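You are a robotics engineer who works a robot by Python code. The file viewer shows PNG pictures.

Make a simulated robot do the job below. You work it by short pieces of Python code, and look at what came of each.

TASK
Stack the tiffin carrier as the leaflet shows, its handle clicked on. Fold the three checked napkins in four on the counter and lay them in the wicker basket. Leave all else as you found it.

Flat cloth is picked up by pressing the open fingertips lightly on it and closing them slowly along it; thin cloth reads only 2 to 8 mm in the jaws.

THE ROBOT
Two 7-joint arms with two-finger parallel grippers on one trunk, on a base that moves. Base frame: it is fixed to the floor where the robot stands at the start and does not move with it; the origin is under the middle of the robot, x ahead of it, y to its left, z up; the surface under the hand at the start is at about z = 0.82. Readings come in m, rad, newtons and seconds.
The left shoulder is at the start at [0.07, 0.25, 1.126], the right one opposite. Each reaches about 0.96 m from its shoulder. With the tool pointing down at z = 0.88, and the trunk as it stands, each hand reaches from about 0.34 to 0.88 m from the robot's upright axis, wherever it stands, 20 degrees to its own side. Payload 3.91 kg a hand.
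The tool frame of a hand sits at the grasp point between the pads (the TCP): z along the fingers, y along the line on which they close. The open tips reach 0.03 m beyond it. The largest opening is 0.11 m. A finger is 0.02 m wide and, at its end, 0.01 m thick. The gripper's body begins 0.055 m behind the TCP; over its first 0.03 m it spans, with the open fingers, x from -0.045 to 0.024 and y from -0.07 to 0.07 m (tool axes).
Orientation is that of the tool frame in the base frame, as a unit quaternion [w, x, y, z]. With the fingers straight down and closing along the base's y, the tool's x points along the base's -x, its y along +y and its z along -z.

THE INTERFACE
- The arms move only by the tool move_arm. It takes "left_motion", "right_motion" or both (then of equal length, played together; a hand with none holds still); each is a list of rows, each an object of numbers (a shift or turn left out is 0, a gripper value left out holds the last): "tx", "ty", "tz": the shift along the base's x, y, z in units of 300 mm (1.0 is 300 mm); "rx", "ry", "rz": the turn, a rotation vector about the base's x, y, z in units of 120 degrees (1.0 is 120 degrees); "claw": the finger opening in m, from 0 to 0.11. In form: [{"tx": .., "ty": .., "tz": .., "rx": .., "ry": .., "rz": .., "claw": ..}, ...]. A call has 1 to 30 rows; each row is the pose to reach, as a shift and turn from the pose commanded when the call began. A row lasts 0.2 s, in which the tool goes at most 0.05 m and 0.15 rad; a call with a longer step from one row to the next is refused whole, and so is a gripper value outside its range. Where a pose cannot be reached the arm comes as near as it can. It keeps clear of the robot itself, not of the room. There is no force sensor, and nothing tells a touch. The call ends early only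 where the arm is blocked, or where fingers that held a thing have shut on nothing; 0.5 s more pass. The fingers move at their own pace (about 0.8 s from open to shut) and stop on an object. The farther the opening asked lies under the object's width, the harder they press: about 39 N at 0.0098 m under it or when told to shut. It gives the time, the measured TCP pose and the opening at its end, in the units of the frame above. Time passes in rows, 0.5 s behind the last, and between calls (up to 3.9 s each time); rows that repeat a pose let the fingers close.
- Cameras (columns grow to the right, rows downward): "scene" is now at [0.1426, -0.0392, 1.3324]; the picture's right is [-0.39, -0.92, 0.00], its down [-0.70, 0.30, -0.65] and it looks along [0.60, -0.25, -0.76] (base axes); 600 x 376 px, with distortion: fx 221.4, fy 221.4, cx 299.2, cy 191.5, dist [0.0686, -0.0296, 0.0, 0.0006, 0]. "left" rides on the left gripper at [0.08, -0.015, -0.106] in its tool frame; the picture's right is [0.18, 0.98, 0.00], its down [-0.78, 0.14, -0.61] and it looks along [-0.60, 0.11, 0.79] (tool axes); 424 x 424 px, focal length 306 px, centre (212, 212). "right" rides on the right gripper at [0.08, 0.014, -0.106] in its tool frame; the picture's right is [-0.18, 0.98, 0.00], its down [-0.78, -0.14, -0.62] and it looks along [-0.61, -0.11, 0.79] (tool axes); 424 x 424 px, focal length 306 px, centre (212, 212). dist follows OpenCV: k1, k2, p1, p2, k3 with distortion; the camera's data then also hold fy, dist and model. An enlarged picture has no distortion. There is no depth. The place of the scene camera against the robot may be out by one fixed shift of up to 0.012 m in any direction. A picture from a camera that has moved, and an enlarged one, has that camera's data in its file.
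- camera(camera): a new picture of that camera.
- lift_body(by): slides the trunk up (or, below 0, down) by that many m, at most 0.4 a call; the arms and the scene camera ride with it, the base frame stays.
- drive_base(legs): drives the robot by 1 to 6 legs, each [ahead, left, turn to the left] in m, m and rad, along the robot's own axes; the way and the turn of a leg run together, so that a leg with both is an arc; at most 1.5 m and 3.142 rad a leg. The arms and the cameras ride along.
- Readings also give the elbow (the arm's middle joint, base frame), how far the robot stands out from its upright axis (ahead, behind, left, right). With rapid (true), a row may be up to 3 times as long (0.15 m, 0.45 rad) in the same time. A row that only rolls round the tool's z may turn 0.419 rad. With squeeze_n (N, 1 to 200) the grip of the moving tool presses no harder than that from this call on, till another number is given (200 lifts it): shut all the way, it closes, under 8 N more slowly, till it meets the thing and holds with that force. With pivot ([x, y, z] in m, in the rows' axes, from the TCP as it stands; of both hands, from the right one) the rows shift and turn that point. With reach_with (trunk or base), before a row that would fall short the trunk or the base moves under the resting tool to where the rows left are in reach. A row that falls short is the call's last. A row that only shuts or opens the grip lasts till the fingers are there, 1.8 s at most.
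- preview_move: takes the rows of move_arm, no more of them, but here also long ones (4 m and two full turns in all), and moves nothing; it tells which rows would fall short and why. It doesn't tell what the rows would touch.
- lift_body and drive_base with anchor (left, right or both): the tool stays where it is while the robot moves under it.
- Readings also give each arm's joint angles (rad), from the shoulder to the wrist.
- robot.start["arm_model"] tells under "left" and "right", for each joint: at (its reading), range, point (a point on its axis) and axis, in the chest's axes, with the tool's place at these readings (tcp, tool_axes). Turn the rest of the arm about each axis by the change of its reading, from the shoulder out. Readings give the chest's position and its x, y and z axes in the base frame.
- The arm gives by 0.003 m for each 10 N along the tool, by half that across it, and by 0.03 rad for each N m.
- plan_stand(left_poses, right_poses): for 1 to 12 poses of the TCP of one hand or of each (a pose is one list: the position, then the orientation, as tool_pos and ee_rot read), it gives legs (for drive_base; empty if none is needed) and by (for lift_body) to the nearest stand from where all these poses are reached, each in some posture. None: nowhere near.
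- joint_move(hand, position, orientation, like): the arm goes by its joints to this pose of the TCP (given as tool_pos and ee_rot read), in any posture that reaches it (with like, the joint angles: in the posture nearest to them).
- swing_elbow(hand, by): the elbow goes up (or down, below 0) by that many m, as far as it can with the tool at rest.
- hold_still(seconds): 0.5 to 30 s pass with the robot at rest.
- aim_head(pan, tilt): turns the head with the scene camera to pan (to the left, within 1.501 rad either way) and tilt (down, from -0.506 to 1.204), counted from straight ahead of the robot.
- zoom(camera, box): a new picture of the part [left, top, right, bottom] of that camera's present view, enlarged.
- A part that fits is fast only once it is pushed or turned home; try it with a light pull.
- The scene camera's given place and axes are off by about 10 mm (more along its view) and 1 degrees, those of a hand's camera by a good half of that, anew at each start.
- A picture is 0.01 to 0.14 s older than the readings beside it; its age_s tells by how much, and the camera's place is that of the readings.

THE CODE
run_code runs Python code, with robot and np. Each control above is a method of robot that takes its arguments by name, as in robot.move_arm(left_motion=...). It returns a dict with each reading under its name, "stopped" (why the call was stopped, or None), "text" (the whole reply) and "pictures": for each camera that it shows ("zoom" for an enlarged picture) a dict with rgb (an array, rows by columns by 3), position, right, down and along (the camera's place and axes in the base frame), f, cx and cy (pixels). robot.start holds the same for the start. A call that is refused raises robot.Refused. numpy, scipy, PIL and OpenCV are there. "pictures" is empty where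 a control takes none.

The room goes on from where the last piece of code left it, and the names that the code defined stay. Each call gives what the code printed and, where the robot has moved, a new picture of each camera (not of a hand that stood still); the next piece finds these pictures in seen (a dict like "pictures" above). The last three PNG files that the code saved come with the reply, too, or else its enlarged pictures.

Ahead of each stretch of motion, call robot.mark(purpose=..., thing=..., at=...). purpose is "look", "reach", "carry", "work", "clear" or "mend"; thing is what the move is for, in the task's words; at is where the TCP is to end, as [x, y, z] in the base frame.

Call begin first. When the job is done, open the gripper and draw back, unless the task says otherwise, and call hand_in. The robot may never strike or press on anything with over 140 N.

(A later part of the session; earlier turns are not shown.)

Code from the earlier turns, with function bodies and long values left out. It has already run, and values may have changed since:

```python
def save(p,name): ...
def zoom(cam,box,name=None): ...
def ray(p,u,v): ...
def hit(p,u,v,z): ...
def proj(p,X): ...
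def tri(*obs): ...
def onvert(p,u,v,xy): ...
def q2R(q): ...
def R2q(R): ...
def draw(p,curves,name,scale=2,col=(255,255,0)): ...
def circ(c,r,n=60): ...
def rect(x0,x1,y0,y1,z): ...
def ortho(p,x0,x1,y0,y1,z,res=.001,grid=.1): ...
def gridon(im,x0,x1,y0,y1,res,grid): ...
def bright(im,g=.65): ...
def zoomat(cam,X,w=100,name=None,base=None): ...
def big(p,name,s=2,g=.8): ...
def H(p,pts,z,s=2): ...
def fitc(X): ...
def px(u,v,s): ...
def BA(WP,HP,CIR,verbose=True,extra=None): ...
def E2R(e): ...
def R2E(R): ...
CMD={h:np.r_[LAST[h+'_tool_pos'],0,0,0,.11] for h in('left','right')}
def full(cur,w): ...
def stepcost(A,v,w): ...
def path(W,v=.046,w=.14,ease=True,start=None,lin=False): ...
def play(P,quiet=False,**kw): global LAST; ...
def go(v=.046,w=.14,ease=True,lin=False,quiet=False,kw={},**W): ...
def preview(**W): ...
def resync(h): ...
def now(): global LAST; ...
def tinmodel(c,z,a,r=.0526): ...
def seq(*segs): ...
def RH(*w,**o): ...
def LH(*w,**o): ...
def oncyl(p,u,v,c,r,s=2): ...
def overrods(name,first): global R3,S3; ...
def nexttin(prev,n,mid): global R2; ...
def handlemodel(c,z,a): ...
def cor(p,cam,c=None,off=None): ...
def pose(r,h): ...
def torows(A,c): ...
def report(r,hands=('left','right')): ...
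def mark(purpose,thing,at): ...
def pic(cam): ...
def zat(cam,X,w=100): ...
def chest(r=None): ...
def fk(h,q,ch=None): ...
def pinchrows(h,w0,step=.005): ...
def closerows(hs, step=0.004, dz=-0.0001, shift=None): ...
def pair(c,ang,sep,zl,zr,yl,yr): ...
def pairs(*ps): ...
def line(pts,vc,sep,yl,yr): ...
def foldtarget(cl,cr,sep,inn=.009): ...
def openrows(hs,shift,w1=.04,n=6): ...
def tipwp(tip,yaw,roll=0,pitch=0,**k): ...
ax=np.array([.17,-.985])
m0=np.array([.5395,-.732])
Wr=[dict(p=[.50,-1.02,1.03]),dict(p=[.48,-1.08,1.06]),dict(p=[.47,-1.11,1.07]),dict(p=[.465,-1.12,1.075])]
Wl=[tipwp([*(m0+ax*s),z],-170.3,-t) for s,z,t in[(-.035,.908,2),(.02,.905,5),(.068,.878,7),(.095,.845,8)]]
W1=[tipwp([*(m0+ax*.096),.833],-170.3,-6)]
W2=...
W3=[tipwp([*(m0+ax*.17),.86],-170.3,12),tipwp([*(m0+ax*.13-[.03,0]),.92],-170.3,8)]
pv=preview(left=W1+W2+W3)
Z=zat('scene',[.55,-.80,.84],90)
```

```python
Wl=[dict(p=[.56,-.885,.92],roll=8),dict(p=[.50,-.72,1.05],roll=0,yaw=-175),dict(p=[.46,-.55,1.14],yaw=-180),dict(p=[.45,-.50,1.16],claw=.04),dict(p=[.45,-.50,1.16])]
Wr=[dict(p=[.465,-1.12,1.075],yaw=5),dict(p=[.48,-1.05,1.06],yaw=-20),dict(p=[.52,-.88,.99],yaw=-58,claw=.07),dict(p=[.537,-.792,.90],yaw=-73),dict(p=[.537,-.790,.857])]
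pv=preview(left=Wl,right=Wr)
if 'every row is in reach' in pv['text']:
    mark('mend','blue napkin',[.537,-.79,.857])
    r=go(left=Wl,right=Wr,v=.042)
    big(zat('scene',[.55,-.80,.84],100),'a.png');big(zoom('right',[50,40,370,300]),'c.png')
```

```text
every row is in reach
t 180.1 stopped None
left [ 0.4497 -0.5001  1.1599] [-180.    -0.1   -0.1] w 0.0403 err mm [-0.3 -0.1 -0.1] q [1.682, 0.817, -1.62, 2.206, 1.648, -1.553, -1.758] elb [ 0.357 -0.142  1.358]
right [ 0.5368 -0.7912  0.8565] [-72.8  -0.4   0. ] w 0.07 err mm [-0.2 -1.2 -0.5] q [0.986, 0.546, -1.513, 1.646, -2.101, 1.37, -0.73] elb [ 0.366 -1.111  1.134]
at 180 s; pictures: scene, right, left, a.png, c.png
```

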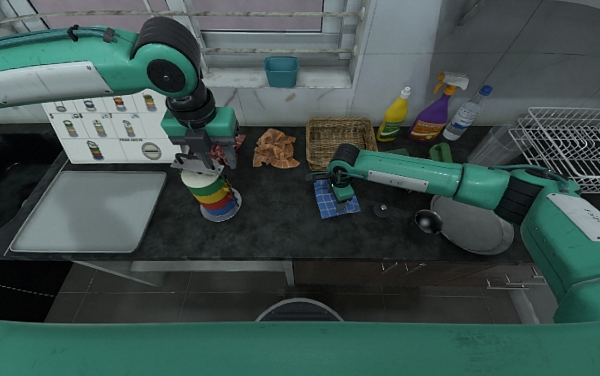

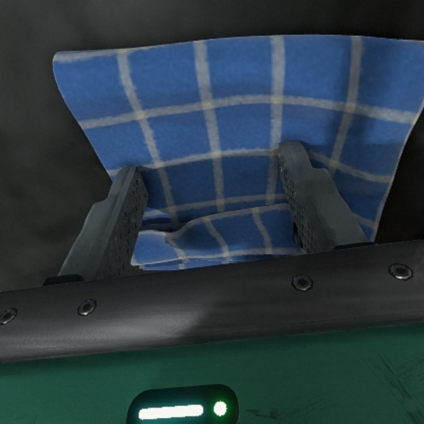

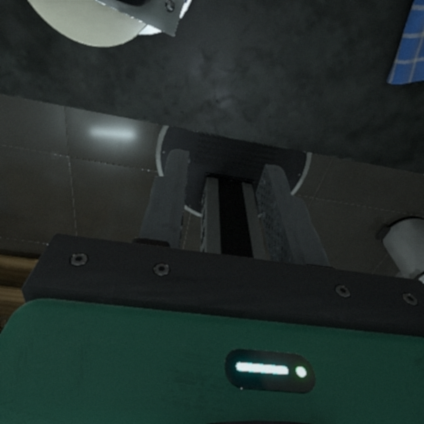

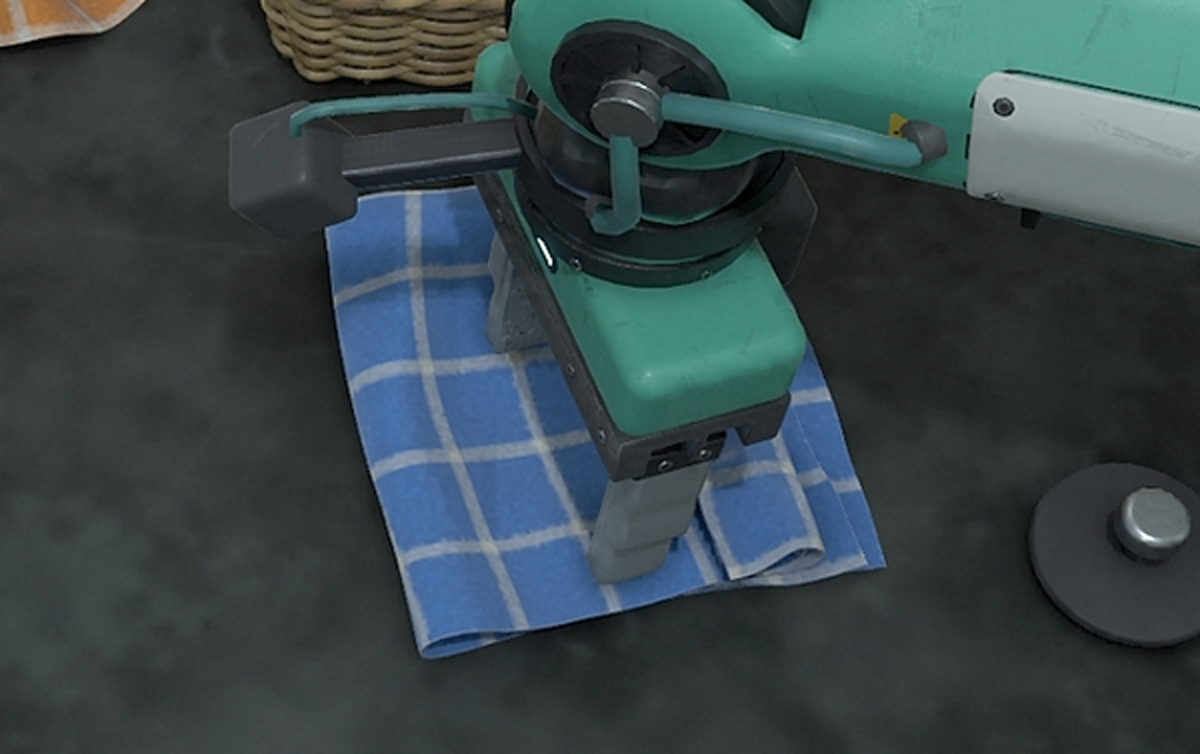

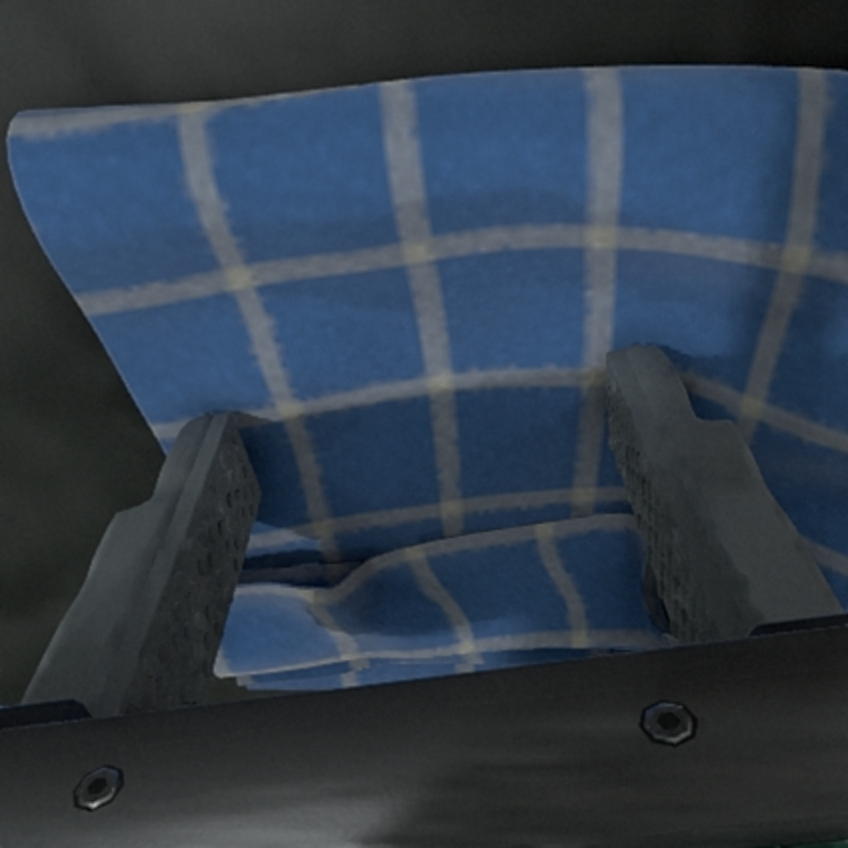

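```python
mark('mend','blue napkin',[.547,-.838,.857])
r=go(right=[dict(p=[.547,-.838,.8565])],v=.012)
big(zat('scene',[.55,-.80,.84],100),'a.png');big(zoom('right',[50,40,370,300]),'c.png')
```

```text
t 181.6 stopped None
right [ 0.5469 -0.8386  0.8554] [-72.7  -0.4   0. ] w 0.07 err mm [-0.1 -0.6 -1.1] q [0.988, 0.634, -1.503, 1.644, -2.077, 1.335, -0.813] elb [ 0.352 -1.14   1.144]
at 182 s; pictures: scene, right, a.png, c.png
```

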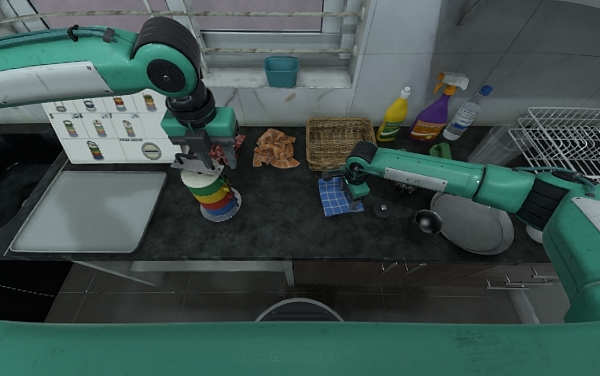

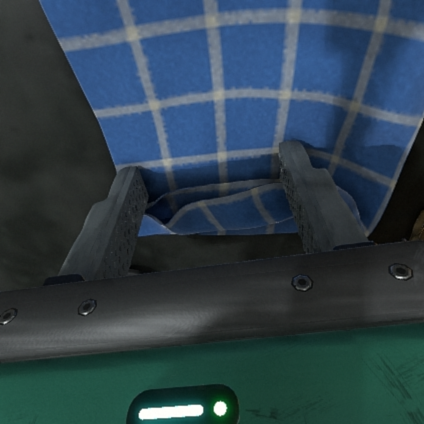

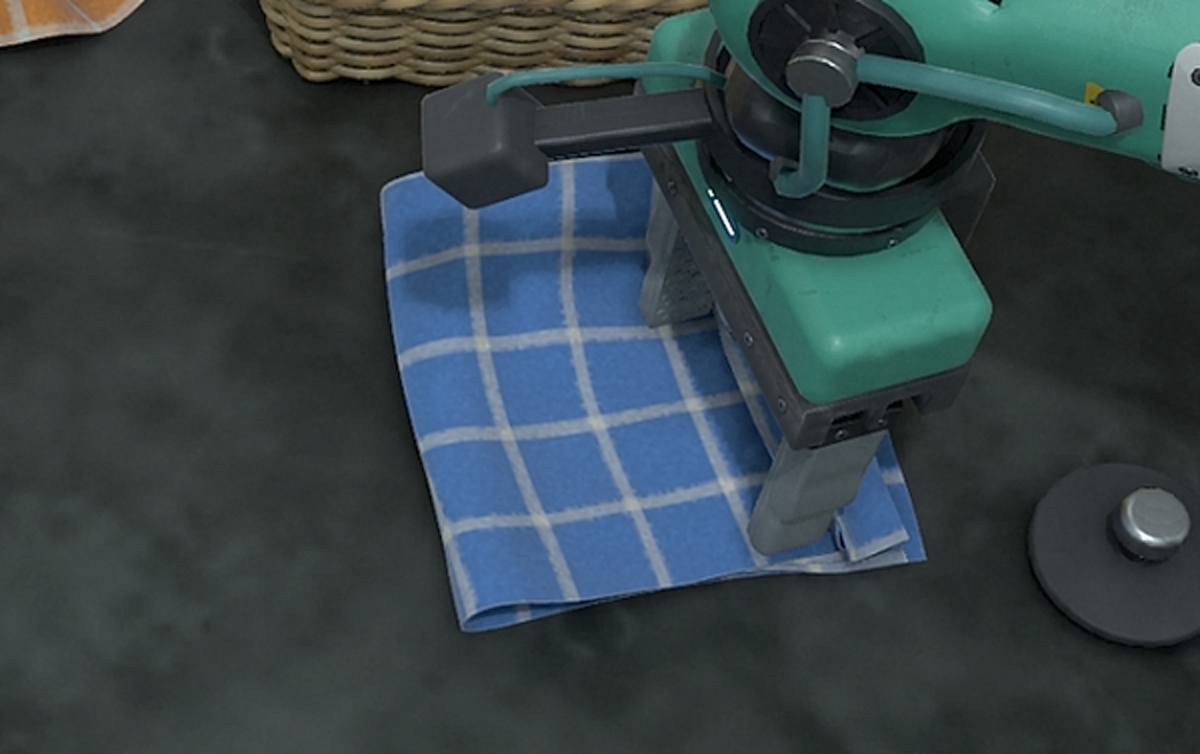

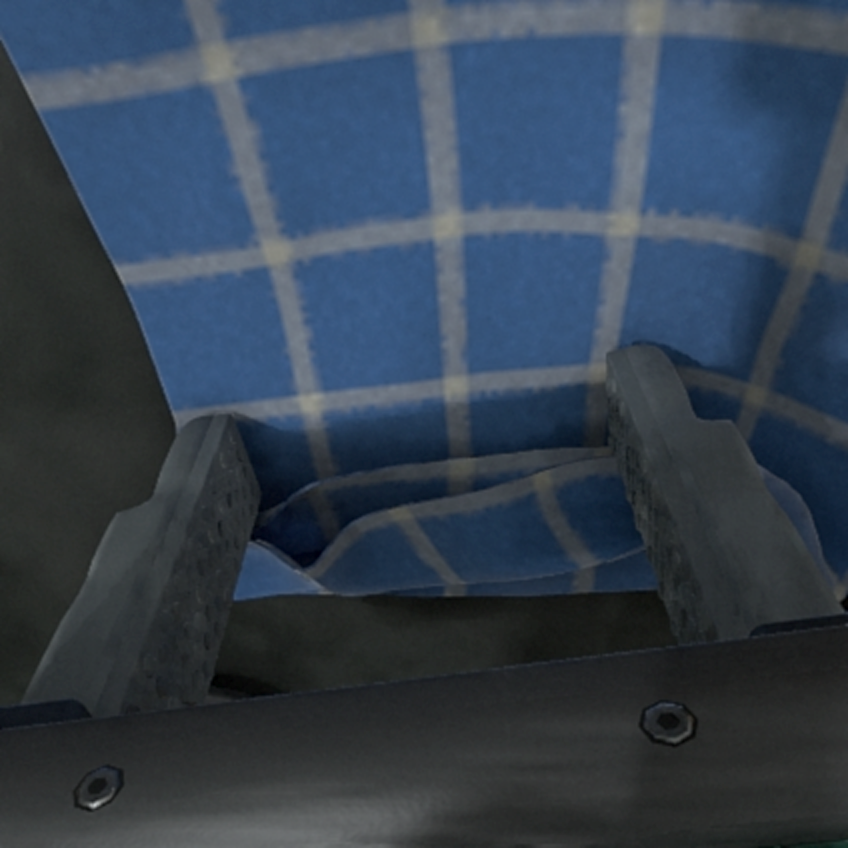

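```python
mark('mend','blue napkin',[.562,-.885,.86])
r=go(right=[dict(p=[.553,-.858,.8595]),dict(p=[.564,-.888,.8595])],v=.02)
big(zat('scene',[.55,-.82,.84],100),'a.png');big(pic('right'),'c.png')
```

```text
t 182.9 stopped None
right [ 0.5641 -0.8895  0.8589] [-72.8  -0.4   0. ] w 0.07 err mm [ 0.1 -1.5 -0.6] q [0.998, 0.712, -1.485, 1.614, -2.033, 1.306, -0.922] elb [ 0.338 -1.166  1.157]
at 183 s; pictures: scene, right, a.png, c.png
```

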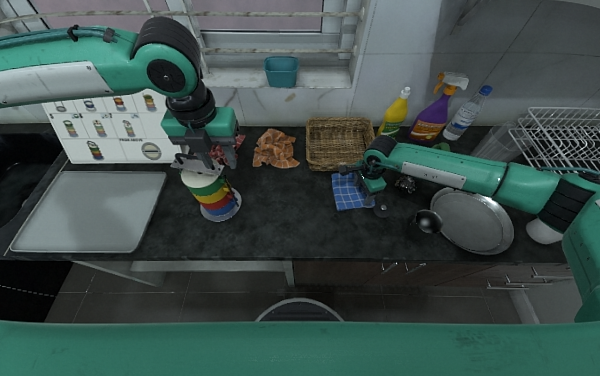

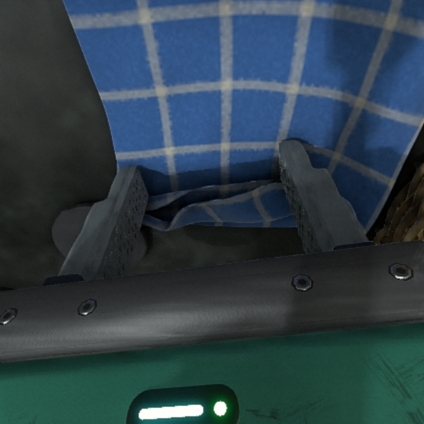

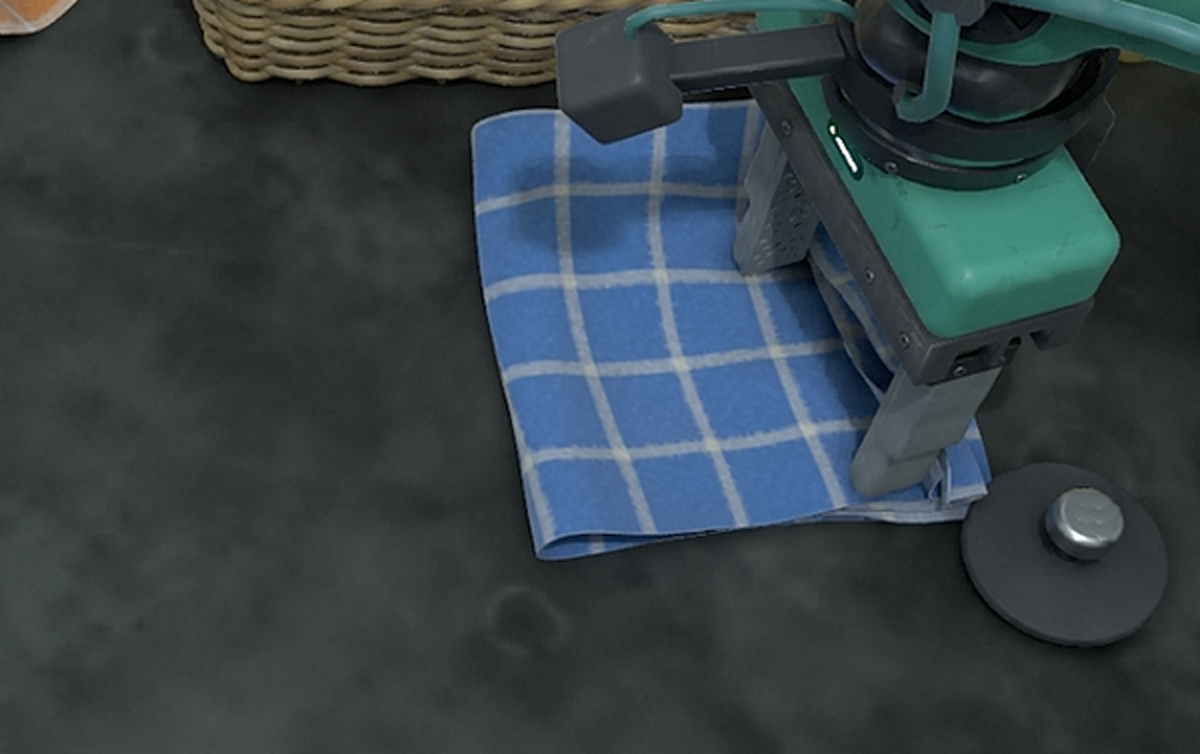

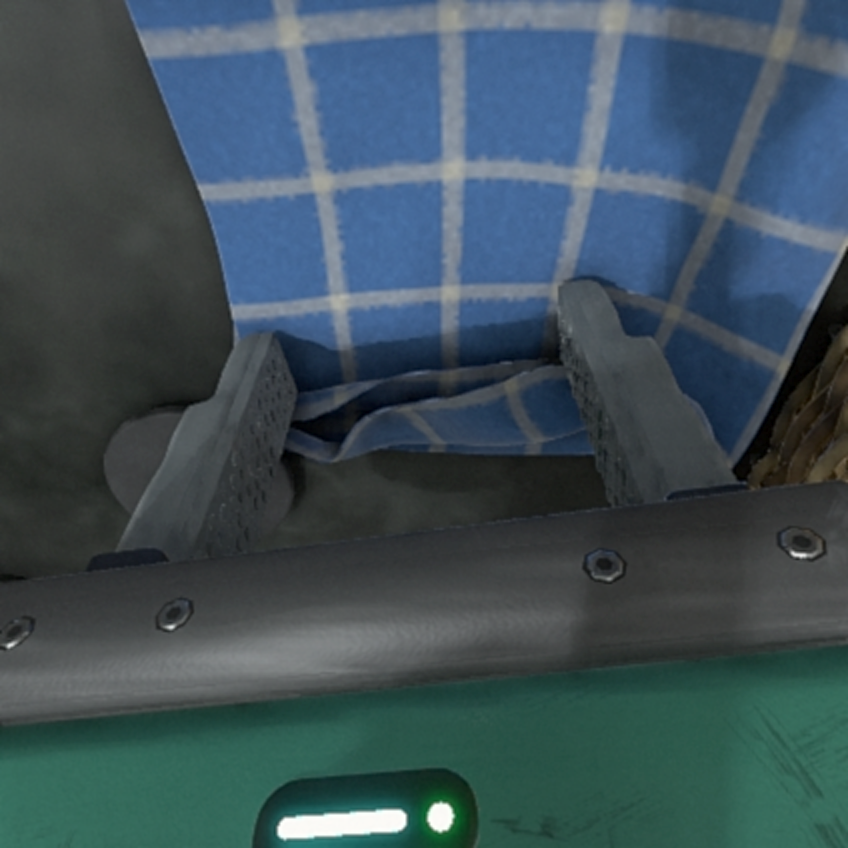

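```python
for lean,uu in((30,.545),(35,.535),(38,.525)):
    Wl=[dict(p=[.49,-.63,1.08],roll=lean*.4,claw=.015),tipwp([uu,-.795,.88],-180,lean,claw=0.),tipwp([uu,-.81,.838],-180,lean)]
    pv=preview(left=Wl+[tipwp([uu,-.81,.828],-180,lean),tipwp([uu-.01,-.75,.828],-180,lean)])
    if 'every row is in reach' in pv['text']: break
print(lean,uu,E2R([-180,0,lean])[:,2])
```

```text
every row is in reach
30 0.545 [ 0.    -0.5   -0.866]
at 183 s; pictures: scene
```

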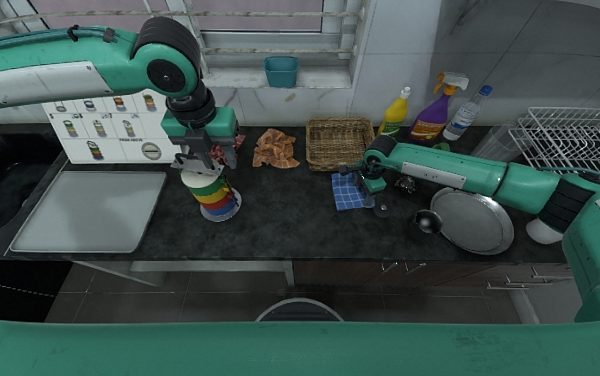

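```python
mark('mend','blue napkin',[.545,-.795,.854])
r=play(seq(LH(*Wl,v=.04),LH(tipwp([uu,-.81,.8285],-180,lean),v=.005,ease=False)))
big(zat('scene',[.55,-.82,.86],130),'a.png')
```

```text
clock: 186.1
left_tool_pos: [0.4431, -0.8554, 0.9034]
left_ee_rot: [0.318, 0.946, -0.069, -0.001]
left_gripper_width: 0.0
left_joint angles: [1.094, 0.257, -1.632, 1.468, 1.335, -0.731, -1.995]
left_elbow: [0.3709, -0.3892, 1.1449]
right_tool_pos: [0.445, -0.9684, 0.8531]
right_ee_rot: [0.027, 0.652, 0.757, -0.026]
right_gripper_width: 0.07
right_joint angles: [1.005, 0.703, -1.506, 1.599, -2.08, 1.335, -0.888]
right_elbow: [0.186, -1.198, 1.1571]
left joints allow a turn about the tool's z of: [1.047, -5.411]
trunk travel left (down, up): [-0.763, 0.177]
robot x, y, heading: [-0.0894, -0.6681, -0.132]
stands out: [0.65, 0.29, 0.4, 0.57]
chest position: [-0.0821, -0.6653, 1.3256]
chest axes: [[0.9916, -0.1296, -0.0032], [0.1296, 0.9916, 0.0002], [0.0032, -0.0006, 1.0]]
head pan, tilt: [0.0, 1.002]
stopped in row 14 (left hand): the arm was blocked; the commanded pose is now the measured one
t 186.1 stopped stopped in row 14 (left hand): the arm was blocked; the commanded pose is now the measured one
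left [ 0.551  -0.7902  0.9034] [180.    2.4  37. ] w 0.0 err mm [ 6.   4.8 48.9] q [1.094, 0.257, -1.632, 1.468, 1.335, -0.731, -1.995] elb [ 0.419 -0.337  1.145]
at 186 s; pictures: scene, right, left, a.png
```

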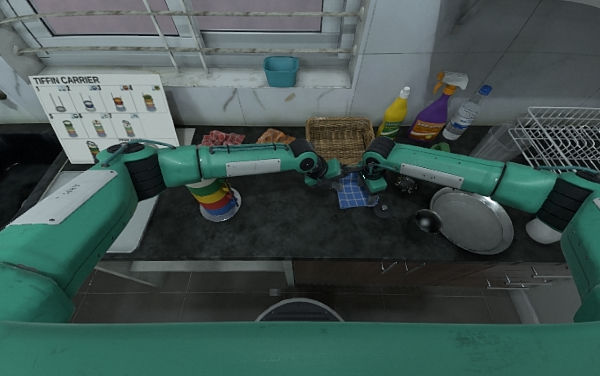

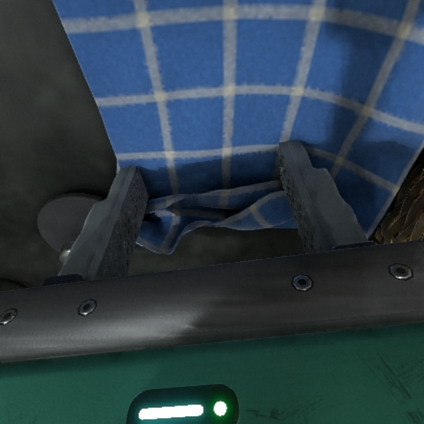

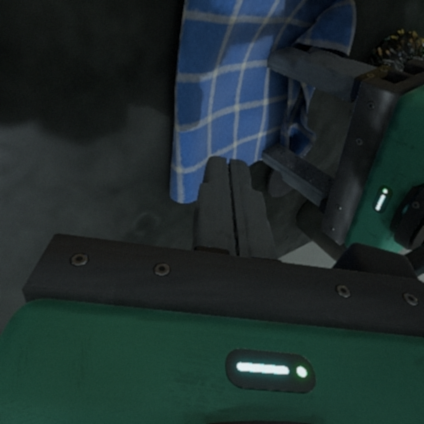

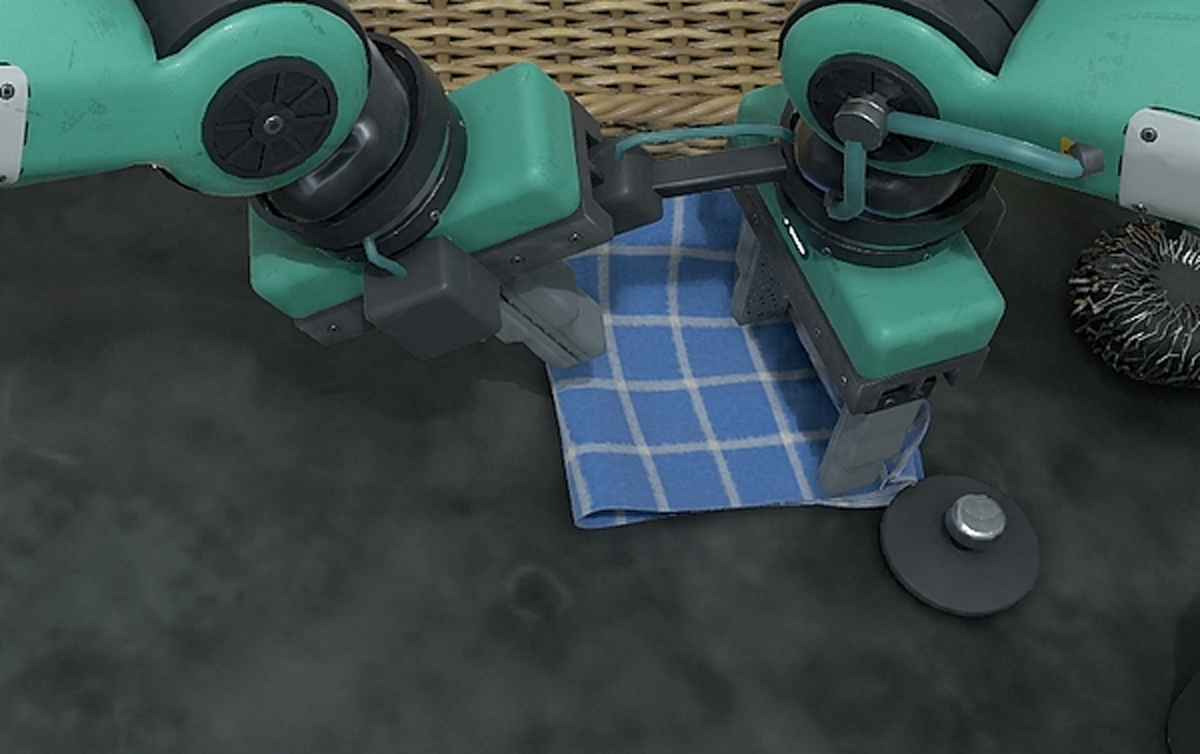

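```python
resync('left');print(CMD)
mark('mend','blue napkin',[.53,-.735,.95])
r=go(left=[dict(p=[.545,-.772,.92]),dict(p=[.53,-.735,.95],roll=33,pitch=0)],v=.02)
report(r,('right',))
big(zat('scene',[.55,-.82,.86],130),'a.png')
```

```text
{'left': array([   0.551 ,   -0.7902,    0.9034, -180.0386,    2.4047,   37.0019,    0.    ]), 'right': array([  0.564 ,  -0.888 ,   0.8595, -73.    ,  -0.3008,   0.1664,   0.07  ])}
t 188.4 stopped None
left [ 0.5295 -0.7334  0.9457] [180.   -0.5  30.9] w 0.0 err mm [-0.5  1.6 -4.3] q [1.185, 0.384, -1.648, 1.66, 1.361, -0.873, -1.892] elb [ 0.42  -0.289  1.184]
t 188.4 stopped None
right [ 0.5669 -0.902   0.8529] [-74.1  -3.1  -0.2] w 0.07 err mm [  2.9 -14.   -6.6] q [0.998, 0.712, -1.499, 1.599, -2.066, 1.319, -0.899] elb [ 0.338 -1.166  1.158]
at 188 s; pictures: scene, left, a.png
```

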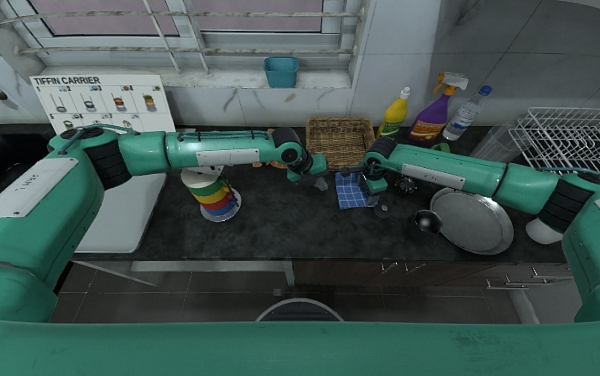

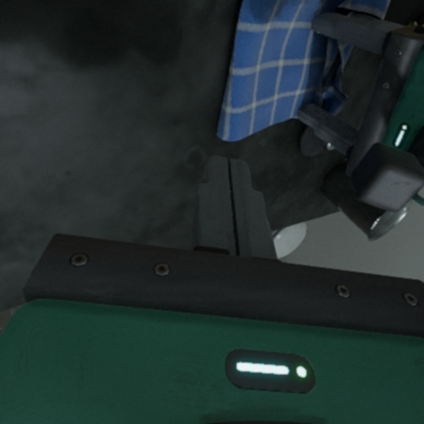

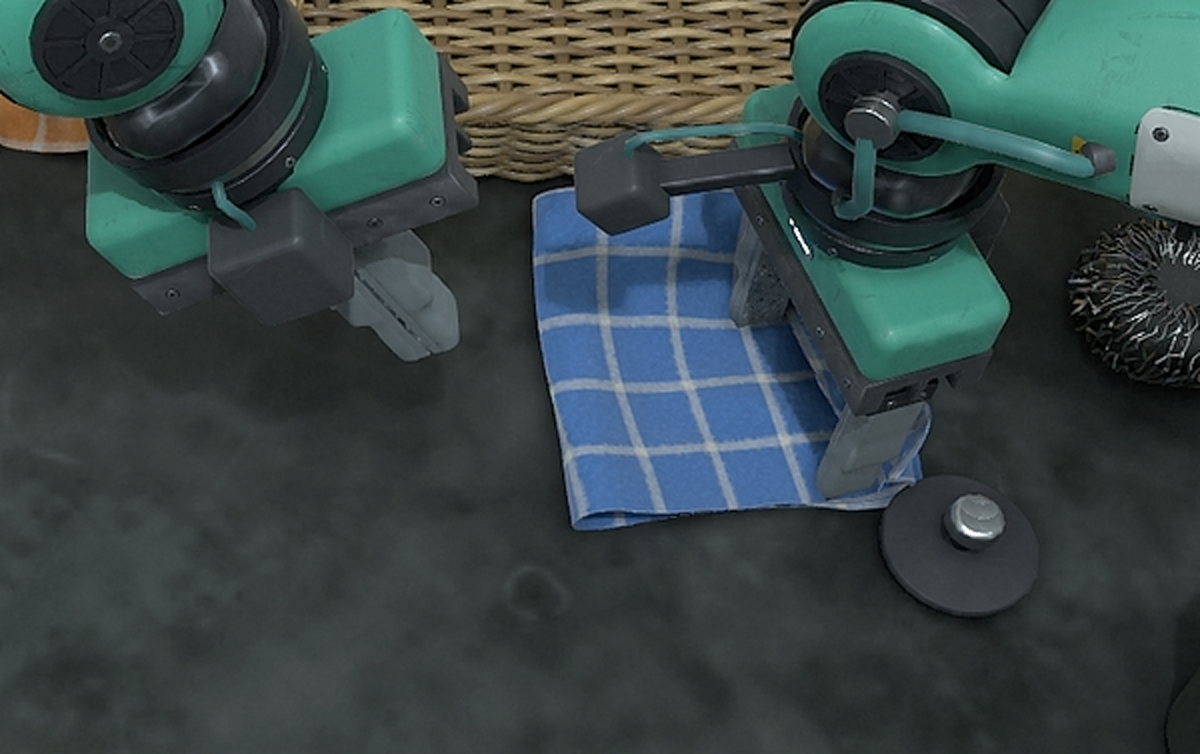

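```python
resync('left');resync('right')
Z=zat('scene',[.55,-.82,.86],130);print('plug',H(cor(Z,'scene'),[(960,545)],.821))
from scipy.spatial import cKDTree
def boxpts(x0,x1,y0,y1,z0,z1,s=.008):
    g=np.stack(np.meshgrid(*[np.linspace(a,b,max(2,int(np.ceil((b-a)/s))+1)) for a,b in((x0,x1),(y0,y1),(z0,z1))]),-1).reshape(-1,3);return g
def handpts(h,w):
    sg=1 if h=='right' else -1
    L=[boxpts(-.025,.025,-.064,.064,-.108,-.055),boxpts(-.052,-.02,-.02,.02,-.115,-.06),boxpts(.068,.112,sg*.016-.022,sg*.016+.022,-.145,-.098),boxpts(.035,.08,sg*.01-.012,sg*.01+.012,-.15,-.115)]
    for s in(1,-1): L+=[boxpts(-.01,.01,*sorted([s*w/2,s*(w/2+.01)]),0,.03),boxpts(-.012,.012,*sorted([s*w/2,s*(w/2+.017)]),-.075,0.005)]
    g=boxpts(-.06,.06,-.06,.06,-.25,-.105);L+=[g[((g[:,2]>-.165)&(np.hypot(g[:,0],g[:,1])<.043))|(np.linalg.norm(g-[0,0,-.19],axis=1)<.057)]]
    return np.vstack(L)
def handw(h,s): return handpts(h,s[6])@E2R(s[3:6]).T+s[:3]
CARR=np.vstack([circ([.532,-.392,z],.056,24) for z in np.arange(.82,1.035,.01)]+[np.array([[.532+.2*s+t,-.392+.98*s,z] for s in np.arange(-.07,.071,.01) for t in(-.016,0,.016) for z in np.arange(.82,1.035 if abs(s)>.048 else 1.07,.01)])])
def gaps(P):
    N=len(next(iter(P.values())));g=[];gc=[]
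    for i in range(N):
        S={h:(P[h][i] if h in P else CMD[h]) for h in CMD};A=handw('left',S['left']);B=handw('right',S['right'])
        g.append(cKDTree(A).query(B)[0].min());gc.append(cKDTree(CARR).query(np.vstack([A,B]))[0].min())
    print('gap hands %.3f (row %d/%d), to carrier %.3f'%(min(g),np.argmin(g),N,min(gc)));return min(g),min(gc)
gaps({'left':CMD['left'][None]})
big(zoom('right',[60,80,380,300]),'a.png');big(zoom('left',[200,0,400,200]),'b.png');big(zat('scene',[.55,-.91,.83],50),'c.png')
```

```text
plug [[ 0.4996 -0.9533  0.821 ]]
gap hands 0.035 (row 0/1), to carrier 0.139
at 188 s; pictures: a.png, b.png, c.png
```

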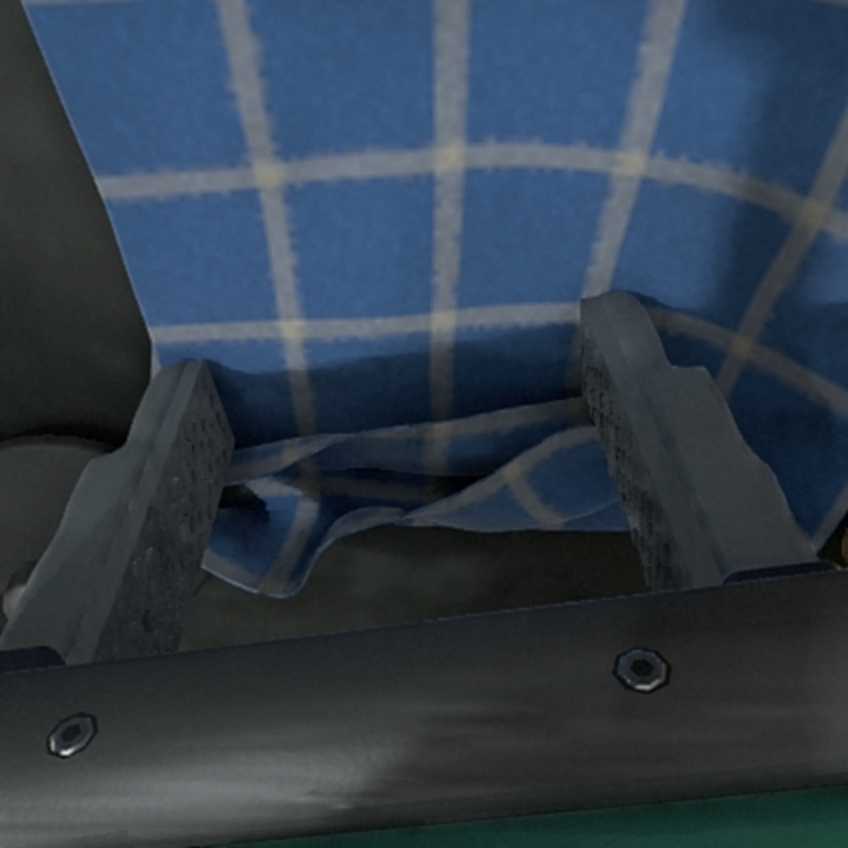

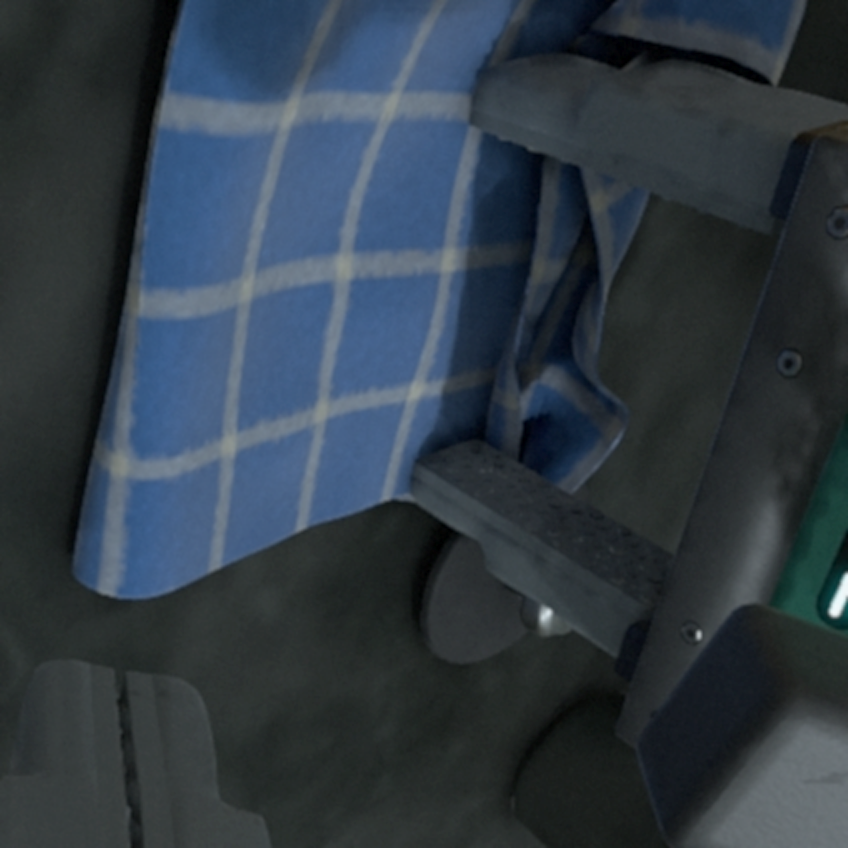

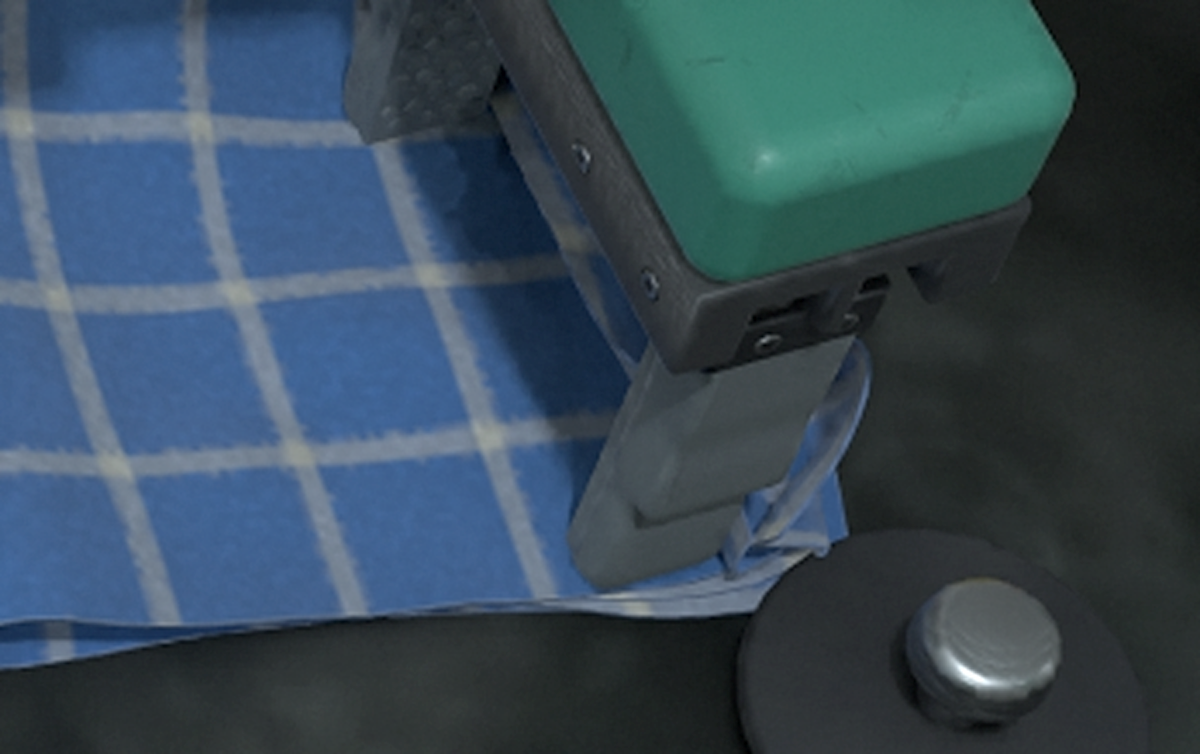

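```python
Rn=CMD['right'].copy();Rn[:6]=[.547,-.842,.853,-75,0,0]
B=cKDTree(handw('right',Rn));best=[]
for uu in(.487,.497,.51):
  for yaw in(-200,-180,-160):
    for roll in(20,30,40):
      for pitch in(-25,-12,0,12,25):
        w=tipwp([uu,-.752,.829],yaw,roll,pitch);s=np.r_[w['p'],yaw,pitch,roll,0];A=handw('left',s)
        low=A[np.linalg.norm(A-[uu,-.752,.829],axis=1)>.06][:,2].min()
        g=min(B.query(A+[0,d,d*.7])[0].min() for d in(0,.02,.04,.06))
        best.append((round(g,3),round(low,3),uu,yaw,roll,pitch))
best.sort(reverse=True)
for b in [b for b in best if b[1]>.84][:14]: print(b)
print([b for b in best if b[3]==-180 and b[5]==0])
```

```text
(np.float64(0.042), np.float64(0.856), 0.487, -160, 30, 25)
(np.float64(0.034), np.float64(0.856), 0.487, -180, 30, 25)
(np.float64(0.032), np.float64(0.856), 0.497, -160, 30, 25)
(np.float64(0.031), np.float64(0.867), 0.487, -160, 20, 25)
(np.float64(0.031), np.float64(0.856), 0.497, -180, 30, 25)
(np.float64(0.027), np.float64(0.847), 0.487, -160, 40, 12)
(np.float64(0.025), np.float64(0.867), 0.497, -160, 20, 25)
(np.float64(0.025), np.float64(0.847), 0.487, -180, 40, 12)
(np.float64(0.023), np.float64(0.856), 0.51, -180, 30, 25)
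(np.float64(0.022), np.float64(0.865), 0.487, -180, 30, 12)
(np.float64(0.02), np.float64(0.865), 0.487, -160, 30, 12)
(np.float64(0.019), np.float64(0.856), 0.51, -160, 30, 25)
(np.float64(0.018), np.float64(0.856), 0.51, -200, 30, 25)
(np.float64(0.018), np.float64(0.847), 0.497, -160, 40, 12)
[(np.float64(0.004), np.float64(0.853), 0.497, -180, 40, 0), (np.float64(0.004), np.float64(0.853), 0.487, -180, 40, 0), (np.float64(0.002), np.float64(0.853), 0.51, -180, 40, 0), (np.float64(0.001), np.float64(0.877), 0.51, -180, 20, 0), (np.float64(0.001), np.float64(0.877), 0.497, -180, 20, 0), (np.float64(0.001), np.float64(0.87), 0.51, -180, 30, 0), (np.float64(0.001), np.float64(0.87), 0.497, -180, 30, 0), (np.float64(0.001), np.float64(0.87), 0.487, -180, 30, 0), (np.float64(0.0), np.float64(0.877), 0.487, -180, 20, 0)]
at 188 s; pictures: none, as the robot has not moved
```

```python
mark('mend','blue napkin',[.45,-.52,1.15])
P=path(dict(left=[dict(p=[.50,-.65,1.05],roll=18),dict(p=[.45,-.52,1.15],roll=0,pitch=0,claw=.04)]),v=.044);gaps(P);r=play(P)
mark('mend','blue napkin',[.535,-.82,.853])
P=seq(RH(dict(z=.8515,pitch=0,roll=0),v=.004,ease=False),RH(dict(p=[.535,-.815,.8515],yaw=-80),v=.016),RH(dict(d=[0,.003,.03]),dict(d=[-.005,0,.03],yaw=-55,claw=.04),v=.025));gaps(P);r=play(P)
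big(zat('scene',[.53,-.80,.84],100),'a.png');big(pic('right'),'b.png')
```

```text
gap hands 0.043 (row 0/9), to carrier 0.091
t 190.6 stopped None
left [ 0.4494 -0.5191  1.1498] [179.9   0.2   0.1] w 0.04 err mm [-0.6  0.9 -0.2] q [1.667, 0.768, -1.635, 2.197, 1.621, -1.531, -1.719] elb [ 0.371 -0.156  1.355]
gap hands 0.166 (row 14/15), to carrier 0.091
t 194.0 stopped None
right [ 0.5288 -0.8108  0.9094] [-55.   -0.3  -0.1] w 0.0398 err mm [-1.2  1.2 -2.1] q [1.068, 0.628, -1.517, 1.775, -2.026, 1.421, -1.011] elb [ 0.366 -1.139  1.167]
at 194 s; pictures: scene, right, left, a.png, b.png
```

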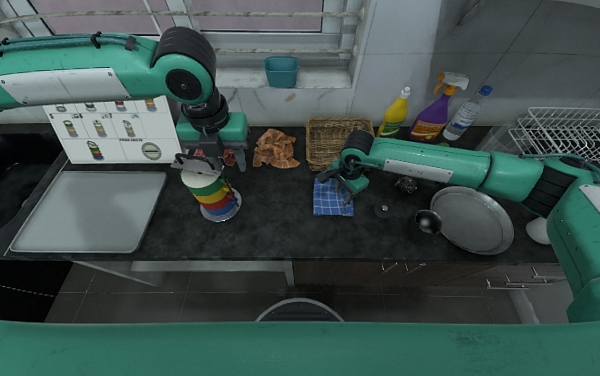

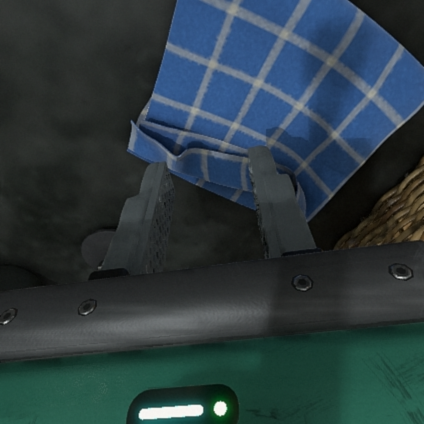

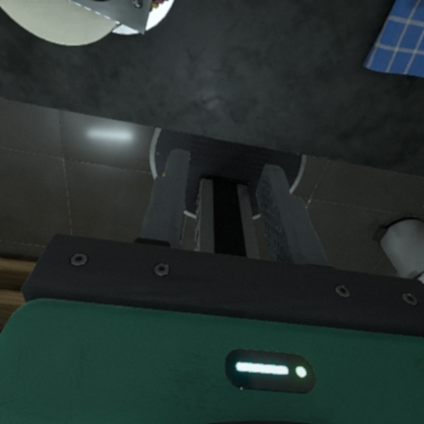

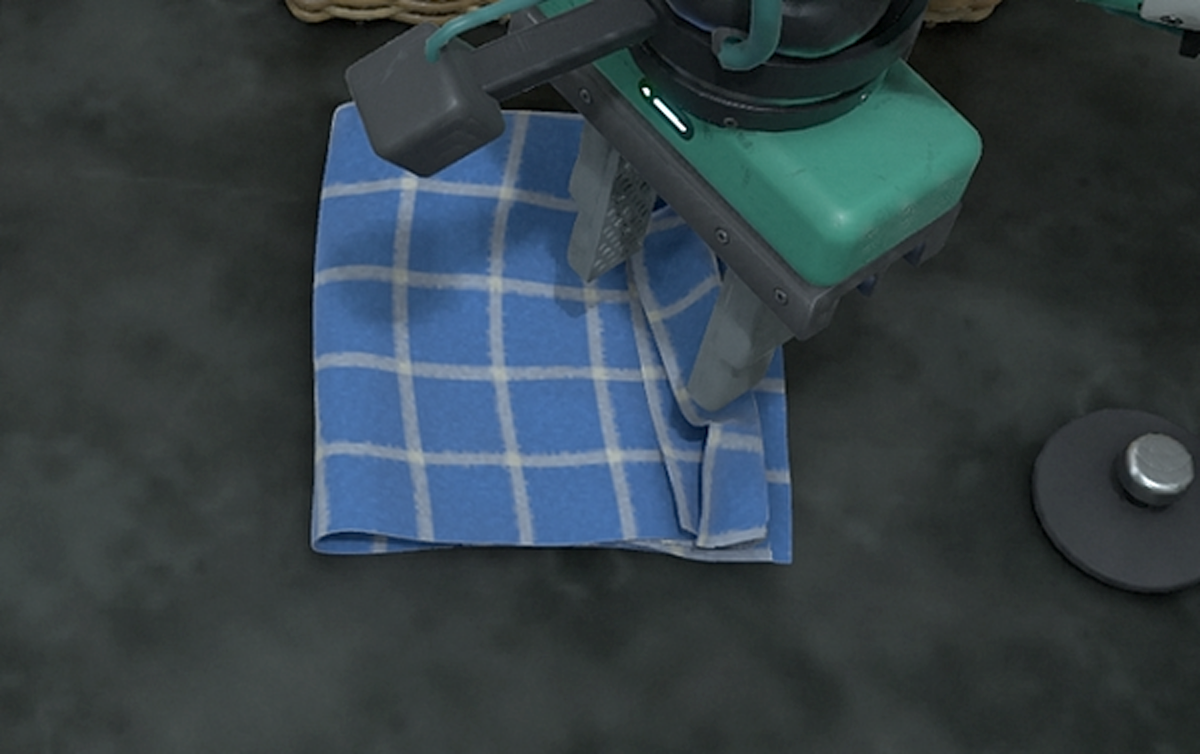

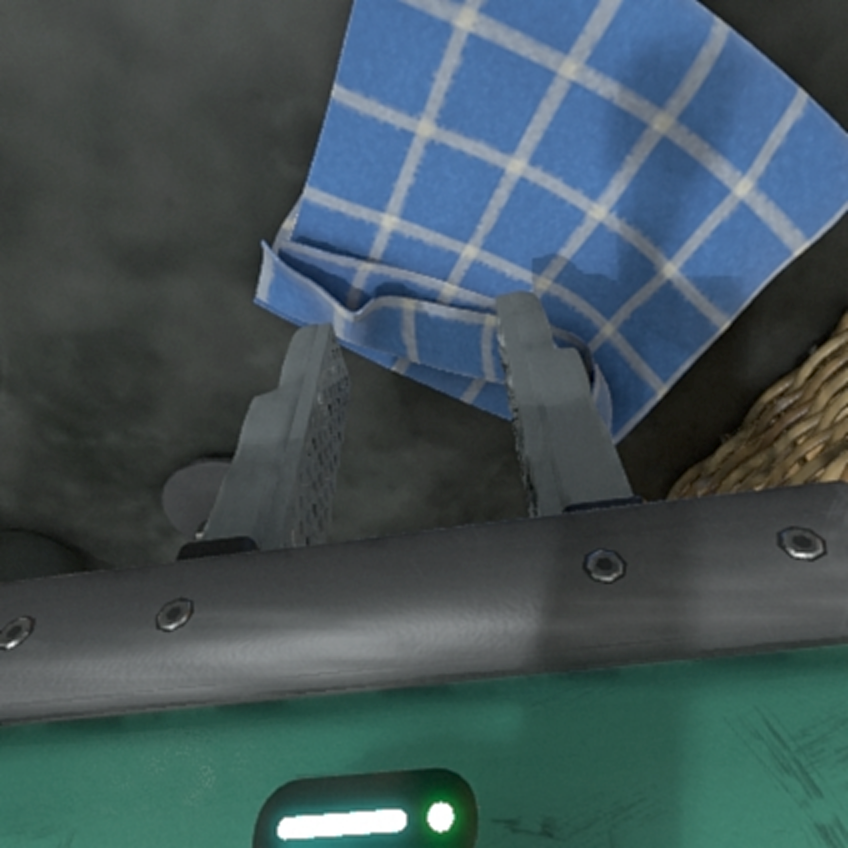

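```python
Z=zat('scene',[.53,-.80,.84],90)
save(bright(ortho(cor(Z,'scene'),.44,.66,-.90,-.67,.826,.00025,.02)),'a.png')
save(bright(ortho(cor(pic('right'),'right'),.44,.66,-.90,-.67,.826,.00025,.02)),'b.png')
```

```text
at 194 s; pictures: a.png, b.png
```

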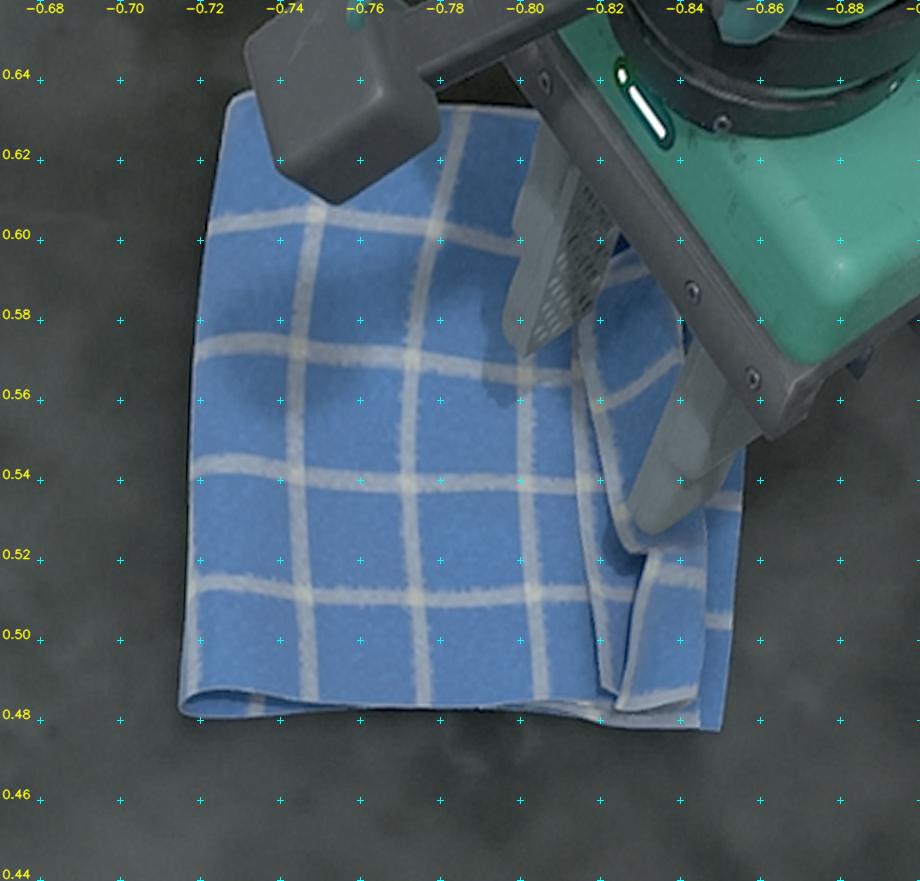

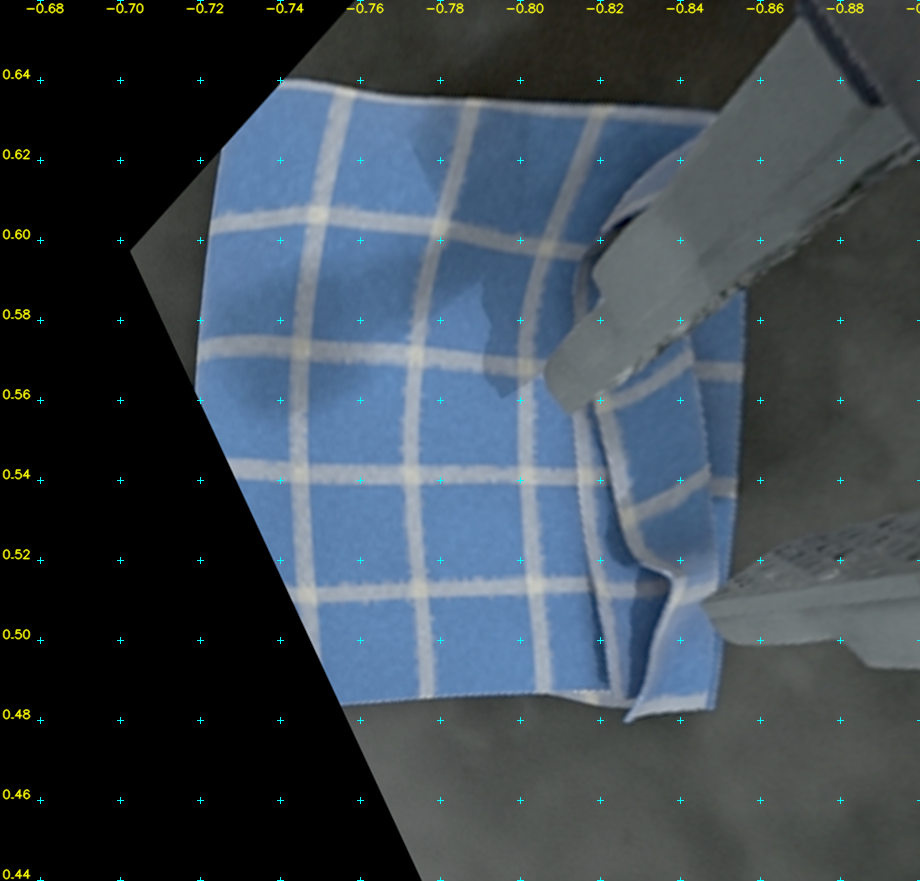

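```python
def stroke(u,v0,yaw=0,w0=.006,w1=.072,z=.8525,via=None,h='right',sg=-1):
    e=sg*np.array([-np.sin(np.radians(yaw)),np.cos(np.radians(yaw)),0]);p=np.array([u,v0,z])
    M=RH if h=='right' else LH
    return seq(M(*(via or []),dict(p=p+[0,0,.02],yaw=yaw,claw=w0),v=.03),M(dict(p=p),v=.008,ease=False),M(*[dict(p=p+e*(w-w0)/2,claw=w) for w in np.linspace(w0,w1,9)[1:]],v=.0045,ease=False,lin=True),M(dict(d=[0,0,.04]),v=.025))
mark('mend','blue napkin',[.555,-.83,.853])
P=stroke(.557,-.798);gaps(P);r=play(P)
big(zat('scene',[.53,-.80,.84],100),'a.png');big(pic('right'),'b.png')
```

```text
gap hands 0.167 (row 0/23), to carrier 0.091
t 199.5 stopped None
right [ 0.556  -0.8289  0.8899] [ 0.  -0.  -0.1] w 0.072 err mm [-1.   2.1 -2.6] q [1.148, 0.628, -1.639, 1.67, -1.958, 1.3, -2.033] elb [ 0.377 -1.139  1.188]
at 200 s; pictures: scene, right, a.png, b.png
```

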